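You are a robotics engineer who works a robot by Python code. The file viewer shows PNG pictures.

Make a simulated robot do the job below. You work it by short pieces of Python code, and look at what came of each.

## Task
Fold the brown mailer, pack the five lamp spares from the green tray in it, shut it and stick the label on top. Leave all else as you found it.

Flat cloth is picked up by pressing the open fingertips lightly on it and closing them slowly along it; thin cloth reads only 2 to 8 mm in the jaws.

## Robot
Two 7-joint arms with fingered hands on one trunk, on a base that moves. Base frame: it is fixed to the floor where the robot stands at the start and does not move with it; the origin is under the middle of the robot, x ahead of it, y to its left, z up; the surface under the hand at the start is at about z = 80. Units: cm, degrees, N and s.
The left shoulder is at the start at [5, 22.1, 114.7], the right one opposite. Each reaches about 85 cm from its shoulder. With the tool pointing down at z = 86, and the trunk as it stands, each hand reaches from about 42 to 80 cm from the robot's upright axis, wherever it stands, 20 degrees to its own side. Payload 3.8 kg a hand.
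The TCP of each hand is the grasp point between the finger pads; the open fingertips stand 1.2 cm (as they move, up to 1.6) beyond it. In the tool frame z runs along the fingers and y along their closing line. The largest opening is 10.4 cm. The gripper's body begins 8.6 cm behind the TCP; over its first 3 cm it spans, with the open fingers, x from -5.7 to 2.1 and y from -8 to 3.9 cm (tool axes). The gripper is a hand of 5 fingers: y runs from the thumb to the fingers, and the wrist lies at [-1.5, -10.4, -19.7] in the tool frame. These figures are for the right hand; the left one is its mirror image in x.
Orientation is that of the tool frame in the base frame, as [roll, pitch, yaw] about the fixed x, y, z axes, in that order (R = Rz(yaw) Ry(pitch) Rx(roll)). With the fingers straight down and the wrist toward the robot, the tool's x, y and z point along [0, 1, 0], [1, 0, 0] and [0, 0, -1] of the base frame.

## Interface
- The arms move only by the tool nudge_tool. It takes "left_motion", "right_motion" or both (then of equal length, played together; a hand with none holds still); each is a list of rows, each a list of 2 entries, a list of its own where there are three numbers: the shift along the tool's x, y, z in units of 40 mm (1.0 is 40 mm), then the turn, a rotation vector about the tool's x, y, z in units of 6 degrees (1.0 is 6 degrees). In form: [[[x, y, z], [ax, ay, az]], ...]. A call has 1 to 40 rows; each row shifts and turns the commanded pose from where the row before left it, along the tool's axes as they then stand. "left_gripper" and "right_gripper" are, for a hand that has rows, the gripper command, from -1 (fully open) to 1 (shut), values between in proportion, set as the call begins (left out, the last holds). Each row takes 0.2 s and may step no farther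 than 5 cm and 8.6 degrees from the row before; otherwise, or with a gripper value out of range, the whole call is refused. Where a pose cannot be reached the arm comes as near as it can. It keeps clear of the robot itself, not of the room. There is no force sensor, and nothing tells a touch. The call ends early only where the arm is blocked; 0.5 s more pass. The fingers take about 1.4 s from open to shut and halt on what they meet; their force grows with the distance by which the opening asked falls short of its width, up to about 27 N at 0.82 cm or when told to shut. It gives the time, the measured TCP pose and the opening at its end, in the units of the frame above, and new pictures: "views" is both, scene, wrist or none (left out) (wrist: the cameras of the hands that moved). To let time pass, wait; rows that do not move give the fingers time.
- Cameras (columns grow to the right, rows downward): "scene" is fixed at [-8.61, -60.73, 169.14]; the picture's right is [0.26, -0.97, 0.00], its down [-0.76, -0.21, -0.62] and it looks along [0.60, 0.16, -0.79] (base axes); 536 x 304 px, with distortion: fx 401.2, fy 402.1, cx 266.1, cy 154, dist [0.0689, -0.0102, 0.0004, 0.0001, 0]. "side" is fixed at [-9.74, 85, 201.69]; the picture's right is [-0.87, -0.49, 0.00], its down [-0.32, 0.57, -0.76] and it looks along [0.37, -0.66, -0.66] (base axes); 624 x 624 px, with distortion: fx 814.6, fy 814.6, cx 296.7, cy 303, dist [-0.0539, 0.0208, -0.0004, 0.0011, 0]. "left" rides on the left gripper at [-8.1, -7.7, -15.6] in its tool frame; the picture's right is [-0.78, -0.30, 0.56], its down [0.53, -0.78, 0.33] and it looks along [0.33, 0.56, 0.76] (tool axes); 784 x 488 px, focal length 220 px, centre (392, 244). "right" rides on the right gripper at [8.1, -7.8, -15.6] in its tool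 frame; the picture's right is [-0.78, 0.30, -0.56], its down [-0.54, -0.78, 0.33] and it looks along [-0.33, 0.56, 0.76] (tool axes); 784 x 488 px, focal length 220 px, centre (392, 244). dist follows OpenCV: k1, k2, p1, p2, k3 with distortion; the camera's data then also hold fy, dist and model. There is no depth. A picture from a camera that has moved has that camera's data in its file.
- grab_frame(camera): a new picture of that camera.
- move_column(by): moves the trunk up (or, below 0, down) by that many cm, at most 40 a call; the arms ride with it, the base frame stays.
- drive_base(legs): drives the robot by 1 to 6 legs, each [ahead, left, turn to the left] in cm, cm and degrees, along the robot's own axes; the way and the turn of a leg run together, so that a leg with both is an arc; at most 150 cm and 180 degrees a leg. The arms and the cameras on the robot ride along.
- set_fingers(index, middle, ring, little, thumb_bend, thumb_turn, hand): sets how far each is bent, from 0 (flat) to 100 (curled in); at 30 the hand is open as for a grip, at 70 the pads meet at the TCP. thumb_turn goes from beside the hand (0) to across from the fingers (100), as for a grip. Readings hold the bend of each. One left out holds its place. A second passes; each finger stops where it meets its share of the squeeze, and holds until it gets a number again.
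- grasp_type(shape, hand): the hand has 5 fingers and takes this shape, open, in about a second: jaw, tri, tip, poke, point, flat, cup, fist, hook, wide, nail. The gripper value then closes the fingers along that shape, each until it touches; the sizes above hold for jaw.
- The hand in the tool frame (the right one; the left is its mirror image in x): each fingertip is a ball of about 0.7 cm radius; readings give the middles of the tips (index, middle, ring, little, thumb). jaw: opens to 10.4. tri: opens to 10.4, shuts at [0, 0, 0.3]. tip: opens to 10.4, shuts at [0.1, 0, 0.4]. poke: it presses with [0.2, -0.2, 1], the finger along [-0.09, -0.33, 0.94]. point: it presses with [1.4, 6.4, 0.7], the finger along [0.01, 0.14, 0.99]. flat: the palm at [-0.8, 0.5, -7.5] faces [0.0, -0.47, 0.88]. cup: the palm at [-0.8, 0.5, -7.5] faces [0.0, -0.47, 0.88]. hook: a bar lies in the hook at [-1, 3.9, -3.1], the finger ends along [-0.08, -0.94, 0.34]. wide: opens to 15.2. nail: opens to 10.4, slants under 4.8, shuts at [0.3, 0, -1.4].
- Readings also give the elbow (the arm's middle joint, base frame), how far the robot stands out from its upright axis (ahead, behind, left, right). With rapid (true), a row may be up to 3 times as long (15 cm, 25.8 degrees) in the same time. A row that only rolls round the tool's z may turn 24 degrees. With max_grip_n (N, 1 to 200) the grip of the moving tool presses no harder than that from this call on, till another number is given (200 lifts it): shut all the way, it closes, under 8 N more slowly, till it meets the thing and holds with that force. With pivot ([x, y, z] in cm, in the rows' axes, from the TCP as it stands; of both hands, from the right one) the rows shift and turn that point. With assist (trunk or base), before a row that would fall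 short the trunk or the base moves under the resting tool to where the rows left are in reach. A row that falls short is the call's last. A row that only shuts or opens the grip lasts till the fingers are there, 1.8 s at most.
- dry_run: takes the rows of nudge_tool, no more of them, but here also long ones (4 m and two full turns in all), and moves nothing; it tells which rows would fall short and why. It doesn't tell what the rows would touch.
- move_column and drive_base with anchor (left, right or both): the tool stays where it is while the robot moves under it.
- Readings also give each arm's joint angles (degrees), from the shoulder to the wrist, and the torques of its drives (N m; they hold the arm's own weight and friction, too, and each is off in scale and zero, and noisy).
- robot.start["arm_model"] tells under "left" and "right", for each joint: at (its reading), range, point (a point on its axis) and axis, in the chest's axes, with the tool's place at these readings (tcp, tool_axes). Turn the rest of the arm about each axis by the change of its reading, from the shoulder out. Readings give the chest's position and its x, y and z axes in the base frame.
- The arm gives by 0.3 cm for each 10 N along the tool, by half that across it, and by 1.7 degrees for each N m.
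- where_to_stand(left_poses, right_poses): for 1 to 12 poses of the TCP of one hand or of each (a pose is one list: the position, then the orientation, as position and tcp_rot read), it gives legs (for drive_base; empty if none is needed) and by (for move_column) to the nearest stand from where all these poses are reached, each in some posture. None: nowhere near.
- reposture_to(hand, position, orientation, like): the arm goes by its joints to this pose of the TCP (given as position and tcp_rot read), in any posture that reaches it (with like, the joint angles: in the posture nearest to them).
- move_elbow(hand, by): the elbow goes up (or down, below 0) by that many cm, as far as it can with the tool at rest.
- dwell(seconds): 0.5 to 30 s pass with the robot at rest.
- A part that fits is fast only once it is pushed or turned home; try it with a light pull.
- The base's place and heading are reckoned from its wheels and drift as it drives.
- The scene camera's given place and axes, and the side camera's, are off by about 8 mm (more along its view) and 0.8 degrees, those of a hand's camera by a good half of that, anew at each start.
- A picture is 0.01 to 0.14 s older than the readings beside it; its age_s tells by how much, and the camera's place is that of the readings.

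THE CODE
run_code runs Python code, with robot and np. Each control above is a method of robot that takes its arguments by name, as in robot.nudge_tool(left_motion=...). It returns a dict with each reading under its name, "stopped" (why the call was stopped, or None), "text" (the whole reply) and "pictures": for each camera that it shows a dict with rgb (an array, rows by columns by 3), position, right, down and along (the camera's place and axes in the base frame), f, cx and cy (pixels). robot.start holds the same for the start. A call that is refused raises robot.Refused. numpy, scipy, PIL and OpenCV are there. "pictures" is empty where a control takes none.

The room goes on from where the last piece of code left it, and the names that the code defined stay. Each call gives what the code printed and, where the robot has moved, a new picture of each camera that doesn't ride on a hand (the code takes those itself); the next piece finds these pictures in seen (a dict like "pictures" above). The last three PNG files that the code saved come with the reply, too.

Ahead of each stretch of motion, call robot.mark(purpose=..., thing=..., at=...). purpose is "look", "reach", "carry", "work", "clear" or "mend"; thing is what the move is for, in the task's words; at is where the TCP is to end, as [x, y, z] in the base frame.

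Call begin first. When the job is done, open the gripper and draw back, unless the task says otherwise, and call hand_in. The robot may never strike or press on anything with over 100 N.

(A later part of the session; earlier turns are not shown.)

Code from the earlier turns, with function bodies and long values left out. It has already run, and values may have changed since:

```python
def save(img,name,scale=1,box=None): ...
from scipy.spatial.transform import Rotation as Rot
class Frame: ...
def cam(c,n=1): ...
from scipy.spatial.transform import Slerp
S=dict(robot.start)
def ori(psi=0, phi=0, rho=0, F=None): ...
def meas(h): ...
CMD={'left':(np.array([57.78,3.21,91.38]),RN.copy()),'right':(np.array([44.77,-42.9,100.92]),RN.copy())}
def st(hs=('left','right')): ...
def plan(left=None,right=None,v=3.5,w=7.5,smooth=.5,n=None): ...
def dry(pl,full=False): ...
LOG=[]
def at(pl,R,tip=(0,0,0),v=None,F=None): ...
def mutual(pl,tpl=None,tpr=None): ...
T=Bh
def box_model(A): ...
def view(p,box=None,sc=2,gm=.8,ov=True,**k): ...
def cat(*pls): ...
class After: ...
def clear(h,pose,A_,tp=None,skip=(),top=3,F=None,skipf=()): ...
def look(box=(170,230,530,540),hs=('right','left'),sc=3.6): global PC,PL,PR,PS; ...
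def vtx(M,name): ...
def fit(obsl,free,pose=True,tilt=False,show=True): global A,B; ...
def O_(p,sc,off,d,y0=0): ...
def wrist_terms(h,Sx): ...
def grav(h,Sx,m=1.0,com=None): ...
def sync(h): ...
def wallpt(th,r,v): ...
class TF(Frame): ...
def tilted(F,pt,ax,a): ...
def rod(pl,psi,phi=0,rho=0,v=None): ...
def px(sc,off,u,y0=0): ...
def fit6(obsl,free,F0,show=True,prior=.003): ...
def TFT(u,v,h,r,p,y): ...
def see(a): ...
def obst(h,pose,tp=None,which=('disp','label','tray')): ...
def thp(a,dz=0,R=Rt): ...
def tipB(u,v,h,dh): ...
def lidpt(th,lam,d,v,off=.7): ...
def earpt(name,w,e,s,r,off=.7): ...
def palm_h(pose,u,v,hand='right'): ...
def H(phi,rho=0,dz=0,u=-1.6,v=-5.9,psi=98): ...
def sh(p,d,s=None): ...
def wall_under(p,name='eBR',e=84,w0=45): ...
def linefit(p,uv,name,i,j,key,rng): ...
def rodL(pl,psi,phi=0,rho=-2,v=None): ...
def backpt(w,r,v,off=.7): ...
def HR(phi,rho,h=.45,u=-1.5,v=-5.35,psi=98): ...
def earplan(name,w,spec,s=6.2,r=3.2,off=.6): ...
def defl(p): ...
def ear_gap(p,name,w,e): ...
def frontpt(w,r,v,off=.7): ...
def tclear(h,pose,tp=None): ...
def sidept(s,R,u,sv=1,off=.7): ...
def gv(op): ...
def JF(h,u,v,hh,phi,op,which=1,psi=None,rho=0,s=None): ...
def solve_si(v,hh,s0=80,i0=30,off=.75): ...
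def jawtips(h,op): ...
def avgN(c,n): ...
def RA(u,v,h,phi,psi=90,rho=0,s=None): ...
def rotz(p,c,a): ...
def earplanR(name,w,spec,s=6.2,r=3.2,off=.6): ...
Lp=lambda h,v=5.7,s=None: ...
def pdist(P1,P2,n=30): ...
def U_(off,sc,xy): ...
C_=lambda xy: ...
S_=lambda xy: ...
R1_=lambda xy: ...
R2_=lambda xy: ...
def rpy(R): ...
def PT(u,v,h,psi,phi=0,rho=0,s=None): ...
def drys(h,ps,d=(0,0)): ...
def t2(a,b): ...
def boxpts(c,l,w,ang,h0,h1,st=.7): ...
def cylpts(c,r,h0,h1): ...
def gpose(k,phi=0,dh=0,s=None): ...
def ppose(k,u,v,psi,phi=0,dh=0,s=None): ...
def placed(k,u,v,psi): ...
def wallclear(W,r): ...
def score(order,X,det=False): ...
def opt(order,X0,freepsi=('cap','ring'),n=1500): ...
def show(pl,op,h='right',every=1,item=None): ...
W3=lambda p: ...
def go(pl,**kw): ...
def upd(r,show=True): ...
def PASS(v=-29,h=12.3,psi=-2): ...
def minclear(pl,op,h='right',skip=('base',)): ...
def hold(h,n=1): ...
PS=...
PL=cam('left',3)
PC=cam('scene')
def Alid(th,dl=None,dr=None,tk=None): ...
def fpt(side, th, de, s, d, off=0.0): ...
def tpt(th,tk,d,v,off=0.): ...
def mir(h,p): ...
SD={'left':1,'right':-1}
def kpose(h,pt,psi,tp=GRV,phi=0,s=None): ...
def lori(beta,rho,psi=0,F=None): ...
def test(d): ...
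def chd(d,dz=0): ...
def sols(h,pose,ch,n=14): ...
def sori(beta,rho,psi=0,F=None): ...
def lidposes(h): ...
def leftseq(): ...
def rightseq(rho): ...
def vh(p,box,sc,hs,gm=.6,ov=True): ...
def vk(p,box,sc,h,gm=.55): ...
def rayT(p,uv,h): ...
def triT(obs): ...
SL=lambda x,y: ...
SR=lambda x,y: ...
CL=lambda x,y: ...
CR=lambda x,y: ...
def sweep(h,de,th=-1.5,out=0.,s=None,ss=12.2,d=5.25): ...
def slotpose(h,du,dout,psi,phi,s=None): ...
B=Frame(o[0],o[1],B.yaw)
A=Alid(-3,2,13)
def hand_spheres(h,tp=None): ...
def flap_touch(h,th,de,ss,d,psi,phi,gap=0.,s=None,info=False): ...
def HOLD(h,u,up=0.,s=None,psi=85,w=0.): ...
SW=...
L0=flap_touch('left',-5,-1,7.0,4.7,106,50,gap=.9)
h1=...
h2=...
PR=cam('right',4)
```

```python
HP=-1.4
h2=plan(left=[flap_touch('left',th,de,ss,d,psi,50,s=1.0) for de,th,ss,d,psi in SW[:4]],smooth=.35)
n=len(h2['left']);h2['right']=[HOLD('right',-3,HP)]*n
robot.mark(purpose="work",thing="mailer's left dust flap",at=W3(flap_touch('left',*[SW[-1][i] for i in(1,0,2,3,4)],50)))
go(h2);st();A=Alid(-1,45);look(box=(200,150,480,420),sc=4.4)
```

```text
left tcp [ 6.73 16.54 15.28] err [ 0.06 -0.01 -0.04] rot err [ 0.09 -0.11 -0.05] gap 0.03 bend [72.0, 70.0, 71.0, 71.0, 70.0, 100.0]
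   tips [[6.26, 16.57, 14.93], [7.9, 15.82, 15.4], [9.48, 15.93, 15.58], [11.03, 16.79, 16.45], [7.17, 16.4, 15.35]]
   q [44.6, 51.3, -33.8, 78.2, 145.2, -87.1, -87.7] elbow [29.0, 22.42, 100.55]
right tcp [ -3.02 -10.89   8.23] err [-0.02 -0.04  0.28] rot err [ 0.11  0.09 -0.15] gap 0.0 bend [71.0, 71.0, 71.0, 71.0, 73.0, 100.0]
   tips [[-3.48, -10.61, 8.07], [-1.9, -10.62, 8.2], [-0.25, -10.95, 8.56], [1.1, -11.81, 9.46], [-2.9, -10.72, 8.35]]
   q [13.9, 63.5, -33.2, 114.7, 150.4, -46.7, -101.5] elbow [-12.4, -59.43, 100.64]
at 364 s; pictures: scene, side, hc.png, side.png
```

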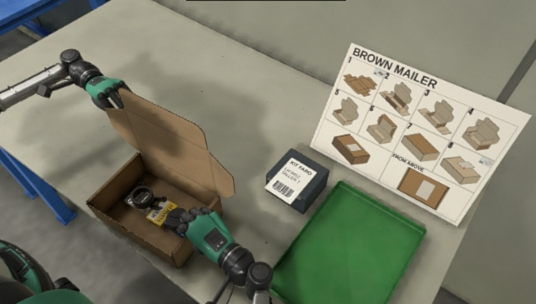

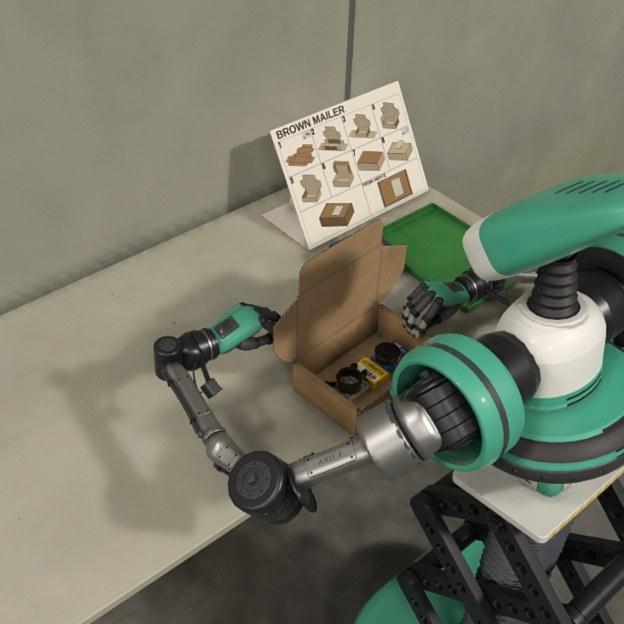

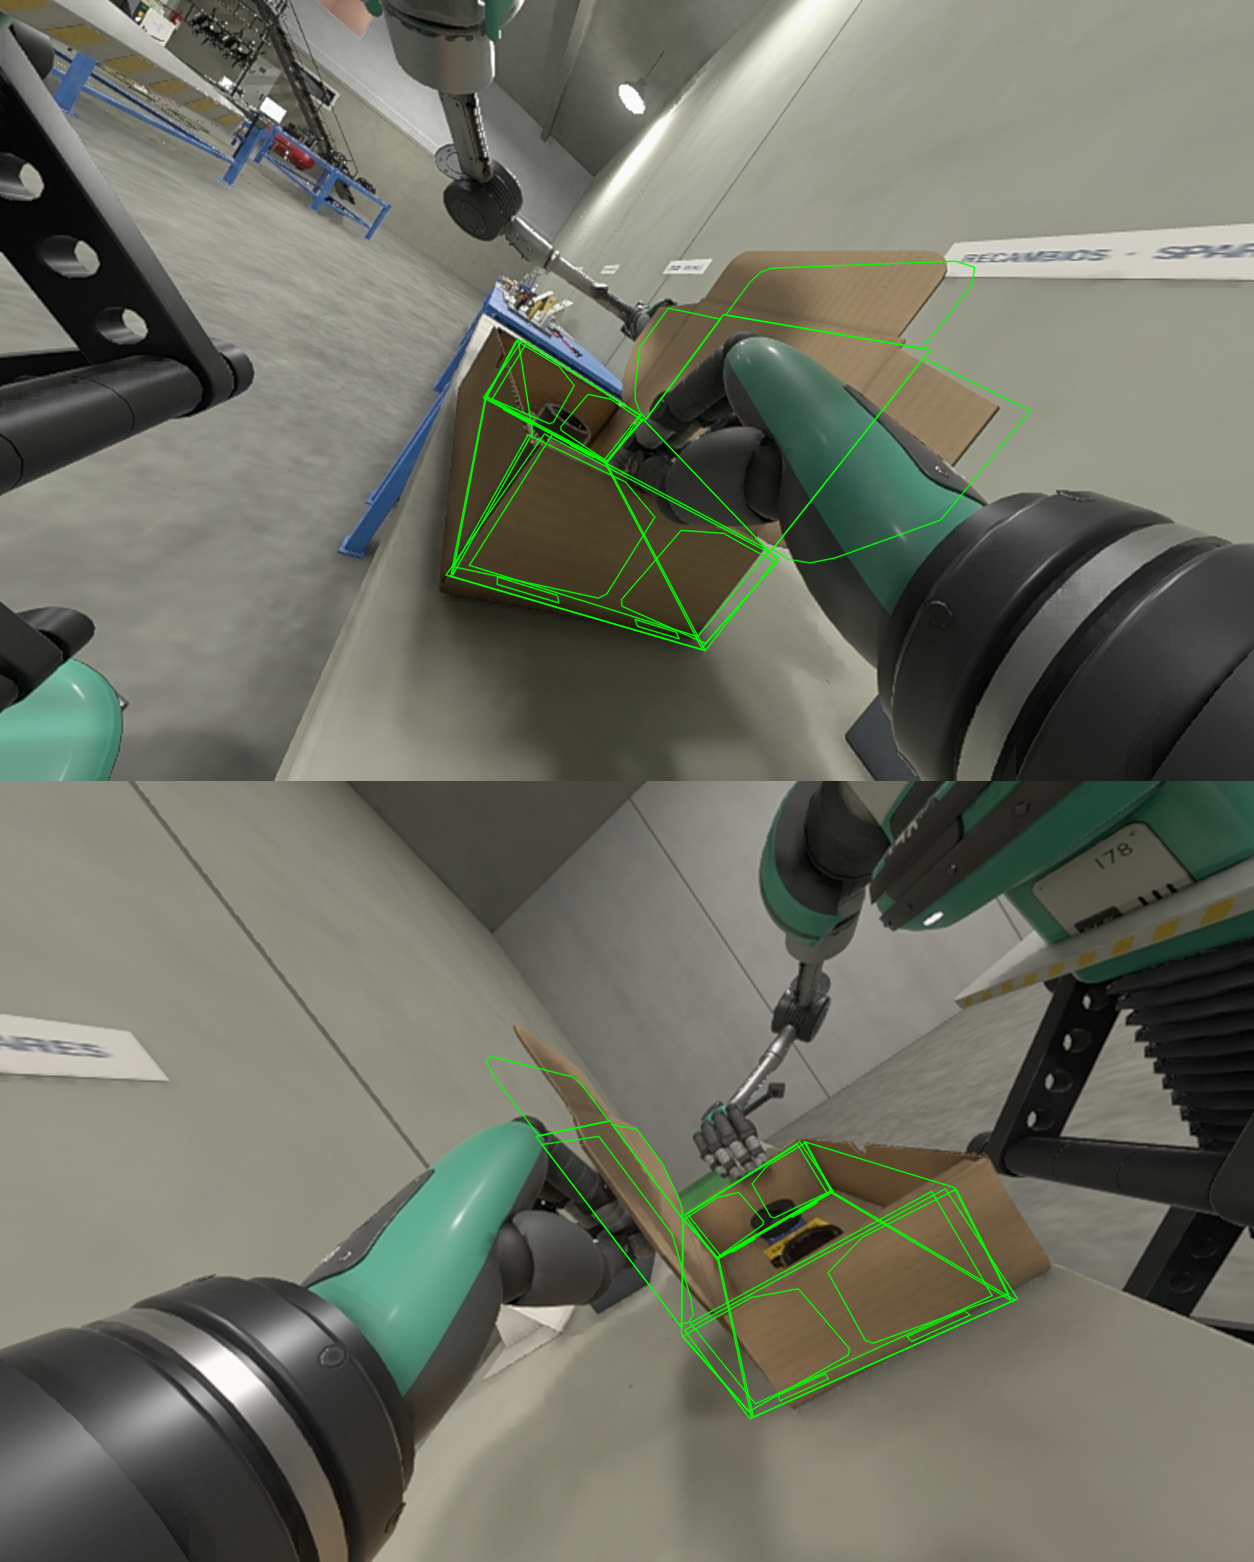

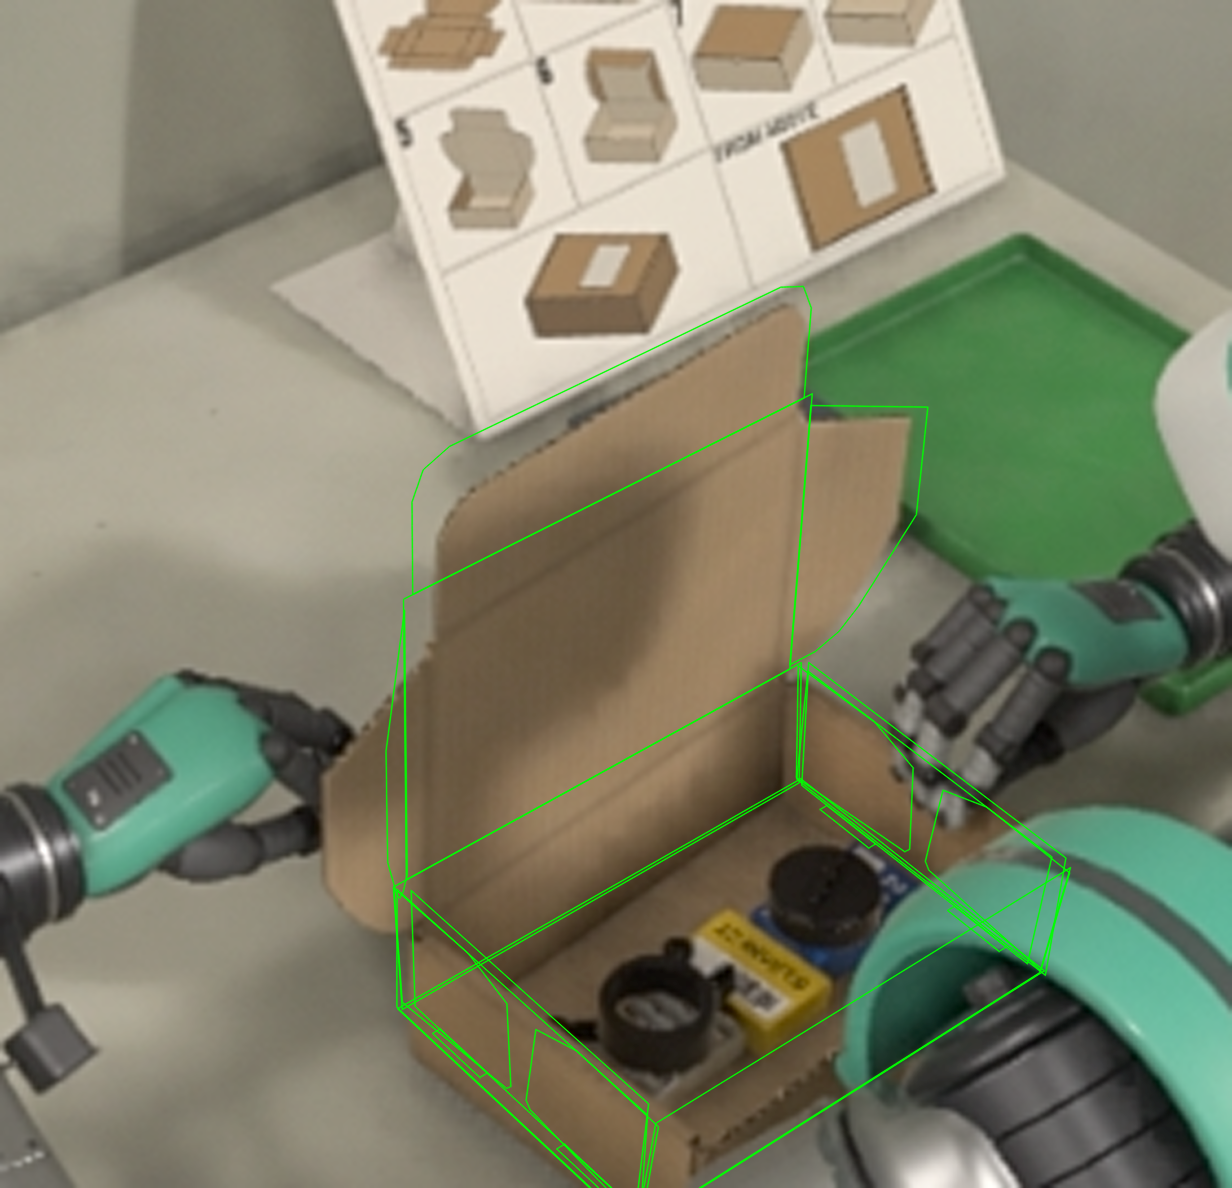

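```python
for L in LOG[-4:]: print(L['time_s'],L['left_joint torques'],L['left_joint angles'],L['right_joint torques'])
save(view(PC,(60,50,280,280),sc=5.5,gm=.7,ov=False),'c.png')
save(np.vstack([view(PR,(260,140,660,390),sc=3.2,gm=.6,ov=False),view(PL,(290,130,690,410),sc=3.2,gm=.6,ov=False)]),'r.png')
```

```text
350.2 [10.18, 4.86, 8.34, 2.66, 0.86, 0.5, 0.15] [65.3, 59.5, -47.2, 83.8, 120.3, -83.7, -69.6] [12.91, 4.48, 7.89, 0.84, 0.92, 0.28, 0.02]
356.7 [12.5, 2.24, 4.83, 4.97, 1.09, -0.02, 0.1] [66.5, 32.6, -43.6, 39.8, 138.0, -109.2, -95.0] [8.42, 7.78, 5.97, 4.51, 1.16, -0.26, -0.05]
359.5 [12.48, 2.27, 4.82, 4.84, 1.1, -0.02, 0.05] [66.5, 32.6, -43.7, 39.8, 138.0, -109.2, -95.0] [7.21, 8.3, 5.05, 3.41, 0.44, -0.12, 0.0]
362.0 [9.42, 5.76, 7.34, 5.47, 1.26, -0.1, 0.19] [44.6, 51.3, -33.8, 78.2, 145.2, -87.1, -87.7] [5.04, 8.56, 4.36, 2.47, 0.0, 0.12, -0.17]
at 364 s; pictures: c.png, r.png
```

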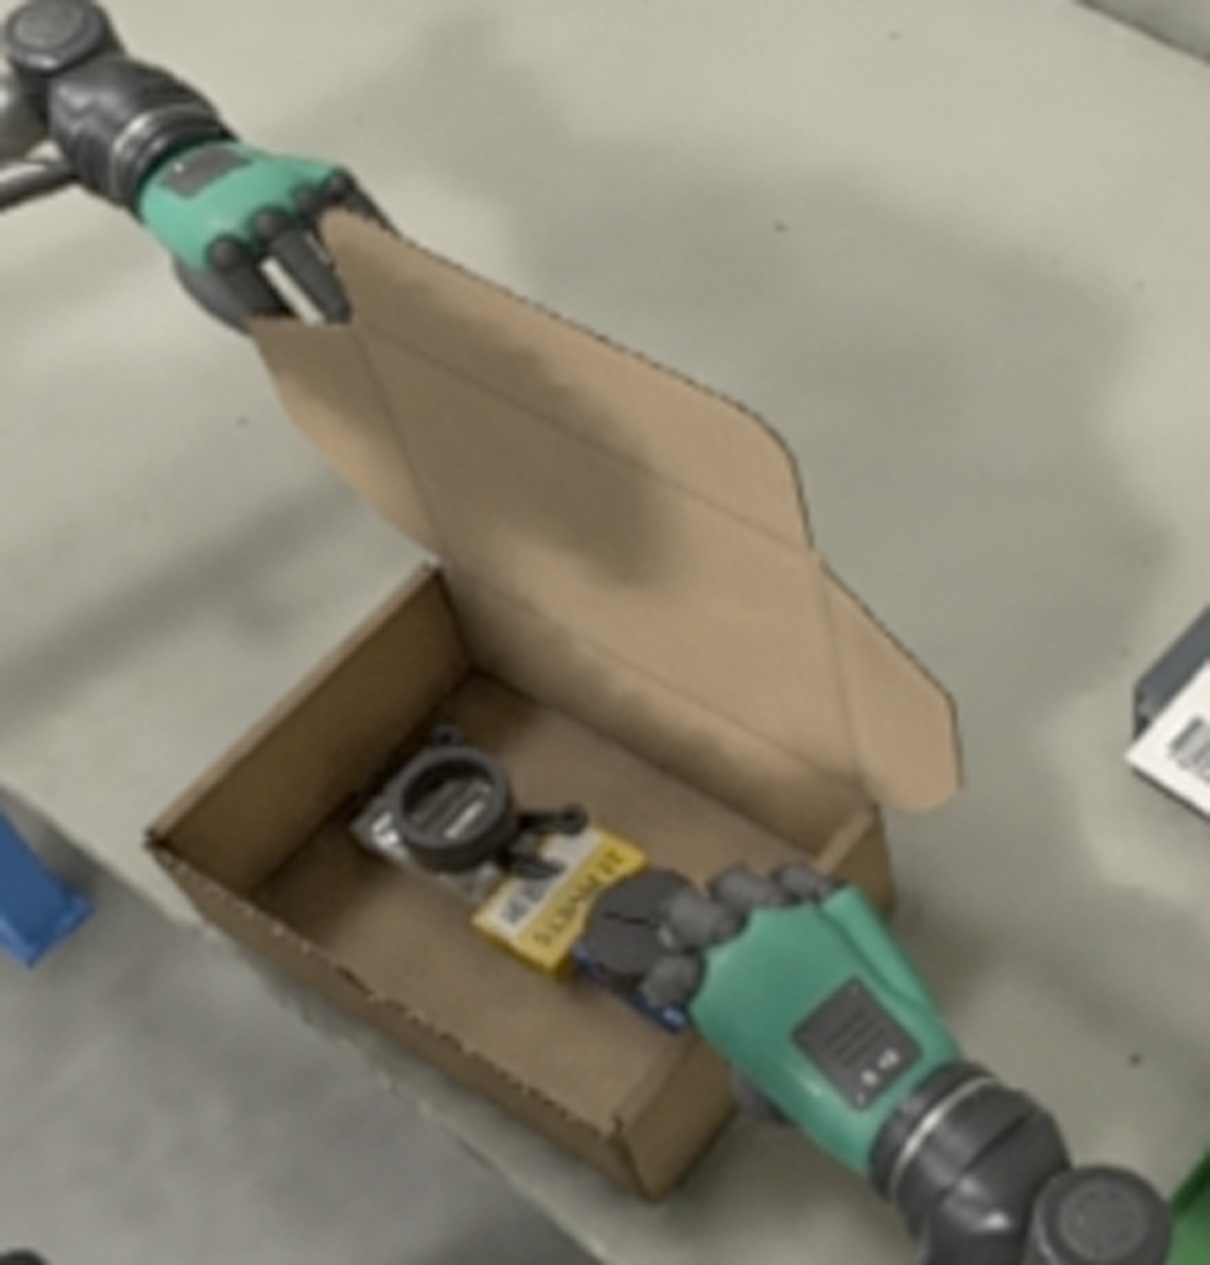

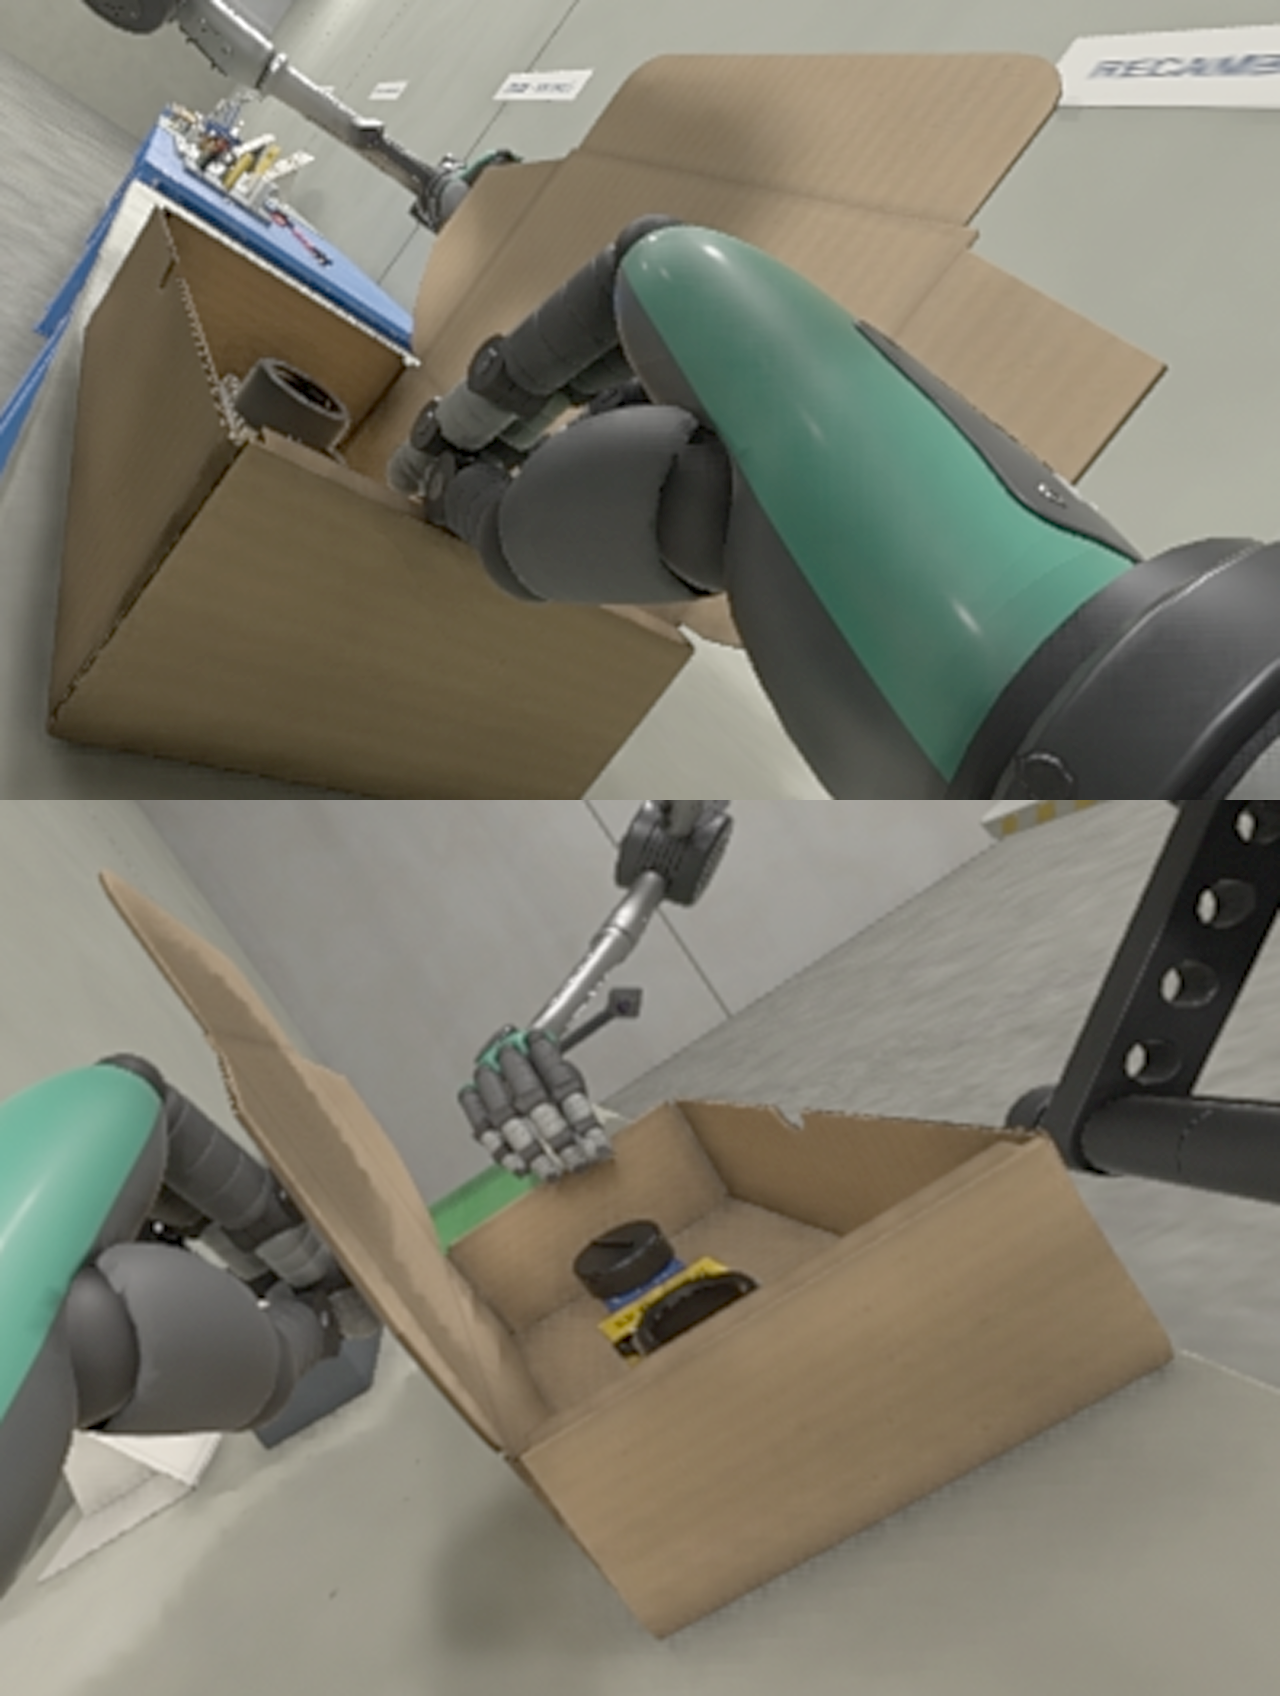

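```python
Bprev=B
obs=O_(PR,3.2,(260,140),[(('front',2),(162,208)),(('front',3),(232,438)),(('sR',0),(52,735)),(('sR',2),(693,648)),(('dR',5),(1167,366)),(('dL',5),(485,167)),(('lid',3),(978,232)),(('lid',2),(576,150))])+O_(PL,3.2,(290,130),[(('front',3),(672,1102)),(('front',2),(1046,1131)),(('sL',0),(1173,1357)),(('sL',1),(657,1638)),(('sL',2),(520,1463)),(('dR',5),(346,1078))],y0=800)+O_(PC,5.5,(60,50),[(('front',2),(143,840)),(('sR',0),(657,1200)),(('sL',2),(428,563)),(('dL',5),(250,322)),(('dR',5),(953,700)),(('dR',4),(962,785)),(('lid',3),(815,548))])+O_(PS,4.4,(200,150),[(('sL',1),(410,1058)),(('sL',3),(693,1145)),(('dR',5),(912,417)),(('dL',5),(322,778)),(('dL',4),(323,880)),(('lid',2),(428,648)),(('lid',3),(808,408))])
fit(obs,['front','back','lid','dR','dL'])
print('theta',A['back']+A['lid']-90,'shift',Bprev.l(B.o));st()
print(clear('left',meas('left'),A,'shut',top=3))
# wrist torque calibration for left, from recent log
rows=[L for L in LOG if L['time_s']>275]
seen_=set()
for h in('left','right'):
    X=[];Y=[];tt=[]
    for L in rows:
        key=(h,)+tuple(np.round(L[h+'_joint angles'],0))
        if key in seen_: continue
        seen_.add(key);print(h,L['time_s'],np.round(grav(h,L)[4:],2),L[h+'_joint torques'][4:])
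```

```text
box in T [ -9.29 -10.27   0.  ] yaw 5.02 {'front': 85.5, 'back': 81.2, 'lid': 11.1, 'dR': 13.2, 'dL': 4.0, 'eFL': 90.0, 'eFR': 90.0, 'eBR': 90.0, 'eBL': 90.0, 'sL': 90.0, 'iL': 180.0, 'sR': 90.0, 'iR': 180.0} resid [1.9 2.7 1.5 2.7 0.5 1.5 1.5 1.8 0.6 1.9 1.4 3.4 1.7 1.6 1.3 1.6 0.7 1.2 0.5 1.1 3.  2.5 3.2 0.2 0.9 1.  1.2 1. ]
theta 2.299999999999997 shift [-1.42  0.06  0.  ]
left tcp [ 9.89 15.49 15.28] err [ 0.06 -0.01 -0.04] rot err [ 0.08 -0.12 -0.05] gap 0.03 bend [72.0, 70.0, 71.0, 71.0, 70.0, 100.0]
   tips [[9.43, 15.58, 14.93], [10.97, 14.65, 15.4], [12.56, 14.59, 15.58], [14.19, 15.28, 16.45], [10.31, 15.3, 15.35]]
   q [44.6, 51.3, -33.8, 78.2, 145.2, -87.1, -87.7] elbow [29.0, 22.42, 100.55]
right tcp [ -2.79 -10.71   8.23] err [-0.03 -0.04  0.28] rot err [ 0.12  0.08 -0.15] gap 0.0 bend [71.0, 71.0, 71.0, 71.0, 73.0, 100.0]
   tips [[-3.21, -10.39, 8.07], [-1.64, -10.57, 8.2], [-0.04, -11.07, 8.56], [1.22, -12.08, 9.46], [-2.64, -10.56, 8.35]]
   q [13.9, 63.5, -33.2, 114.7, 150.4, -46.7, -101.5] elbow [-12.4, -59.43, 100.64]
[(-0.5, 'dL', 'index'), (0.3, 'dL', 'thumb'), (1.2, 'dL', 'middle')]
left 279.0 [0.53 0.24 0.02] [0.62, 0.54, 0.17]
left 292.6 [0.53 0.24 0.02] [0.64, 0.6, 0.12]
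left 328.8 [0.53 0.24 0.02] [0.68, 0.61, 0.11]
left 340.9 [ 0.54 -0.05  0.02] [0.67, 0.07, 0.13]
left 347.8 [0.41 0.5  0.02] [1.16, 1.3, 0.15]
left 350.2 [0.72 0.25 0.02] [0.86, 0.5, 0.15]
left 356.7 [ 0.92 -0.09  0.03] [1.09, -0.02, 0.1]
left 362.0 [0.99 0.04 0.03] [1.26, -0.1, 0.19]
right 279.0 [-0.41  0.42  0.02] [-0.74, 0.4, -0.06]
right 280.8 [-0.43  0.36  0.02] [-0.63, 0.27, -0.02]
right 283.9 [-0.48  0.33  0.02] [-0.7, 0.37, -0.07]
right 287.2 [-0.57  0.07  0.02] [-0.67, -0.12, -0.01]
right 292.6 [-0.31  0.41  0.02] [-0.39, 0.27, -0.04]
right 298.5 [-0.58  0.01  0.02] [-0.84, -0.14, 0.05]
right 303.8 [0.07 0.58 0.02] [0.11, 0.57, 0.02]
right 305.3 [0.1  0.57 0.02] [0.17, 0.54, 0.0]
right 311.5 [-0.58  0.03  0.02] [-0.79, -0.07, -0.06]
right 317.3 [-0.17  0.53  0.02] [-0.31, 0.45, 0.05]
right 323.5 [-0.57 -0.03  0.02] [-0.88, -0.06, -0.01]
right 328.8 [-0.21  0.5   0.02] [-0.37, 0.47, -0.03]
right 334.5 [-0.58  0.02  0.02] [-0.94, 0.01, 0.01]
right 337.6 [-0.42  0.25  0.01] [-0.75, 0.21, 0.03]
right 340.9 [0.57 0.1  0.02] [0.97, 0.13, 0.06]
right 347.8 [0.24 0.61 0.02] [0.91, 0.62, 0.04]
right 350.2 [0.59 0.4  0.02] [0.92, 0.28, 0.02]
right 356.7 [ 0.7  -0.24  0.03] [1.16, -0.26, -0.05]
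right 359.5 [ 0.72 -0.22  0.03] [0.44, -0.12, 0.0]
right 362.0 [ 0.73 -0.2   0.03] [0.0, 0.12, -0.17]
at 364 s; pictures: none, as the robot has not moved
```

```python
A['back']=84.5;A['lid']=3.;A['dL']=0.;A['dR']=12.5
def pinch(h,th,de,dh=None,thh=None,back=0.,du=0.,s=None,ss=11.8,d=4.7,gam=45.):
    sd=SD[h];dh=de if dh is None else dh;thh=th if thh is None else thh
    Rm=box_model(Alid(thh,dh,dh))['_dL' if sd>0 else '_dR'][0];g_=np.radians(gam)
    y=-Rm[:,2];zt=-(np.cos(g_)*sd*Rm[:,1]+np.sin(g_)*Rm[:,0]);R=np.array([np.cross(y,zt),y,zt]).T
    return at(fpt(sd,th,de,ss,d)-zt*back+[du,0,0],B.R@R,(0,0,.35),s)
DD={'left':0.,'right':12.5}
k1=plan(left=[sh(CMD['left'],(2.2,1.0,0),1.6),sh(CMD['left'],(3.0,5.5,2.0),2.6)],right=[sh(CMD['right'],(0,-.3,2.2),1.4),sh(CMD['right'],(.8,-5,5.5),2.8)],smooth=.3)
with After(k1):
    def mid(a,b,t,d): 
        R=Slerp([0,1],Rot.from_matrix([a[1],b[1]]))(t).as_matrix();return (a[0]*(1-t)+b[0]*t+B.R@np.array(d,float),R)
    V={h:pinch(h,-2.5,DD[h],back=7) for h in SD}
    k2=plan(left=[mid(CMD['left'],V['left'],.5,(0,2,0)),V['left']],right=[mid(CMD['right'],V['right'],.5,(-1,-4,0)),V['right']],v=4,w=8.3)
for h in SD:
    print(h,[clear(h,b,A,'shut',top=1)[0][0] for b in k1[h]],[clear(h,b,A,jawtips(h,4.5),top=1)[0][0] for b in k2[h]],B.l(V[h][0]).round(1))
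print(dry(cat(k1,k2)))
def foldseq(h):
    return [pinch(h,-2.5,DD[h])]+[pinch(h,-2.5,de,dh,du=du) for de,dh,du in((20,32,1.5),(45,45,2.6),(70,57,3),(99,68,3))]+[pinch(h,th,99,68,thh,du=3) for th,thh in((15,2),(35,8),(54,14))]
for d in[(-8,0),(-11,0),(-13,0)]:
    for h in SD: print(d,h,drys(h,[k1[h][-1],k2[h][5],V[h]]+foldseq(h),d))
seqs={h:foldseq(h) for h in SD};print(mutual(seqs,jawtips('left',.3),jawtips('right',.3)))
Bs=B
for i,(th,de,du) in enumerate([(-2.5,None,0),(-2.5,20,1.5),(-2.5,45,2.6),(-2.5,70,3),(-2.5,99,3),(15,99,3),(35,99,3),(54,99,3)]):
    A2=Alid(th,de,de);F=Frame(*B.w([du,0,0])[:2],B.yaw)
    print(i,clear('right',seqs['right'][i],A2,jawtips('right',.3),top=3,skip=('dR',),F=F),T.l(seqs['right'][i][0]).round(1))
```

```text
left [-0.5, 0.8, 1.5, 2.2, 2.8] [1.6, 1.8, 2.1, 2.3, 2.7, 3.2, 3.6, 4.0, 4.1, 4.3, 4.4, 4.4, 4.5, 4.6, 4.7] [ 9.9 21.7 24.5]
right [-0.7, 0.6, 2.3, 4.4, 5.1] [5.0, 4.3, 3.4, 3.2, 3.3, 3.6, 4.0, 3.9, 3.1, 2.8, 2.8, 3.3, 4.0, 4.6, 4.7] [  7.7 -21.5  24.6]
20 rows: every row is in reach
True
(-8, 0) left left hand would fall short: row 1 (row 1: joint 6 at its end (1 is at the shoulder); short by 0.7 cm and 0.0 degrees; another posture of the arm reaches the last pose; with assist the robot looks for a place from which the rows are in reach)
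(-8, 0) right every row is in reach
(-11, 0) left left hand would fall short: row 1, 2 (row 1: joint 6 at its end (1 is at the shoulder); short by 3.6 cm and 0.0 degrees; another posture of the arm reaches the last pose; with assist the robot looks for a place from which the rows are in reach)
(-11, 0) right every row is in reach
(-13, 0) left left hand would fall short: row 1, 2 (row 1: the arm is stretched; short by 5.6 cm and 0.0 degrees; another posture of the arm reaches the last pose; with assist the robot looks for a place from which the rows are in reach)
(-13, 0) right every row is in reach
(4.3, 4, 'wrist', 'wrist')
0 [(3.6, 'lid', 'index'), (4.0, 'lid', 'thumb'), (4.8, 'lid', 'middle')] [  0.7 -26.1  19.6]
1 [(3.8, 'lid', 'index'), (3.8, 'lid', 'thumb'), (4.9, 'lid', 'middle')] [  1.5 -25.8  19.7]
2 [(3.6, 'lid', 'index'), (4.0, 'lid', 'thumb'), (4.7, 'lid', 'middle')] [  0.8 -24.7  19.8]
3 [(3.3, 'lid', 'index'), (4.2, 'lid', 'thumb'), (4.5, 'lid', 'middle')] [ -0.1 -23.1  19.8]
4 [(3.1, 'lid', 'index'), (4.2, 'lid', 'thumb'), (4.2, 'lid', 'middle')] [ -0.5 -20.7  19.8]
5 [(3.0, 'lid', 'index'), (4.2, 'lid', 'thumb'), (4.4, 'lid', 'middle')] [ -4. -21.  18.]
6 [(3.0, 'lid', 'index'), (3.8, 'sR', 'little'), (4.0, 'iR', 'little')] [ -7.  -21.3  14.8]
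7 [(0.2, 'sR', 'ring'), (0.3, 'sR', 'little'), (0.4, 'iR', 'ring')] [ -8.7 -21.4  10.9]
at 367 s; pictures: scene, side
```

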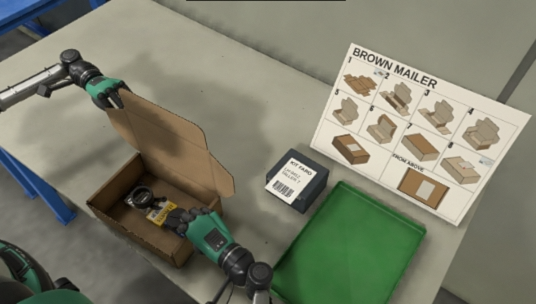

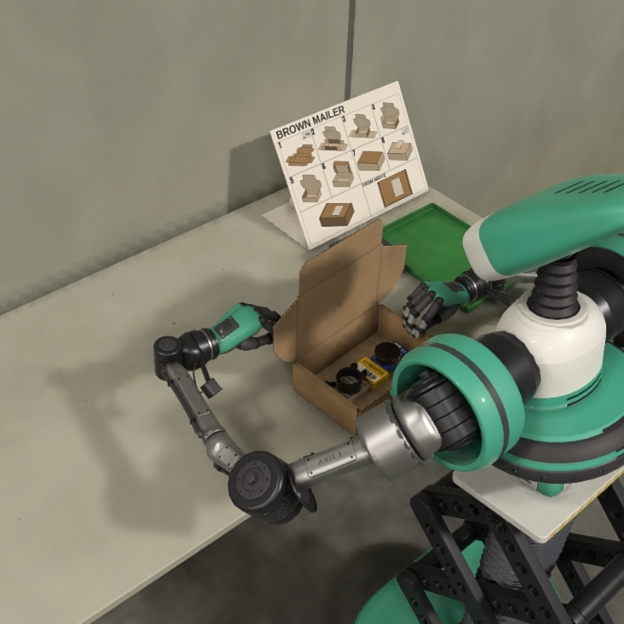

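```python
import inspect
st()
print(A, B.__dict__)
look()
```

```text
left tcp [ 9.89 15.49 15.28] err [ 0.06 -0.01 -0.04] rot err [ 0.08 -0.12 -0.05] gap 0.03 bend [72.0, 70.0, 71.0, 71.0, 70.0, 100.0]
   tips [[9.43, 15.58, 14.93], [10.97, 14.65, 15.4], [12.56, 14.59, 15.58], [14.19, 15.28, 16.45], [10.31, 15.3, 15.35]]
   q [44.6, 51.3, -33.8, 78.2, 145.2, -87.1, -87.7] elbow [29.0, 22.42, 100.55]
right tcp [ -2.79 -10.71   8.23] err [-0.03 -0.04  0.28] rot err [ 0.12  0.08 -0.15] gap 0.0 bend [71.0, 71.0, 71.0, 71.0, 73.0, 100.0]
   tips [[-3.21, -10.39, 8.07], [-1.64, -10.57, 8.2], [-0.04, -11.07, 8.56], [1.22, -12.08, 9.46], [-2.64, -10.56, 8.35]]
   q [13.9, 63.5, -33.2, 114.7, 150.4, -46.7, -101.5] elbow [-12.4, -59.43, 100.64]
{'front': 85.5, 'back': 84.5, 'lid': 3.0, 'dR': 12.5, 'dL': 0.0, 'eFL': 90.0, 'eFR': 90.0, 'eBR': 90.0, 'eBL': 90.0, 'sL': 90.0, 'iL': 180.0, 'sR': 90.0, 'iR': 180.0} {'o': array([ 32.91, -22.93,  80.  ]), 'yaw': np.float64(-16.11143175927064), 'R': array([[ 0.96,  0.28,  0.  ],
       [-0.28,  0.96, -0.  ],
       [-0.  ,  0.  ,  1.  ]])}
at 370 s; pictures: hc.png, side.png
```

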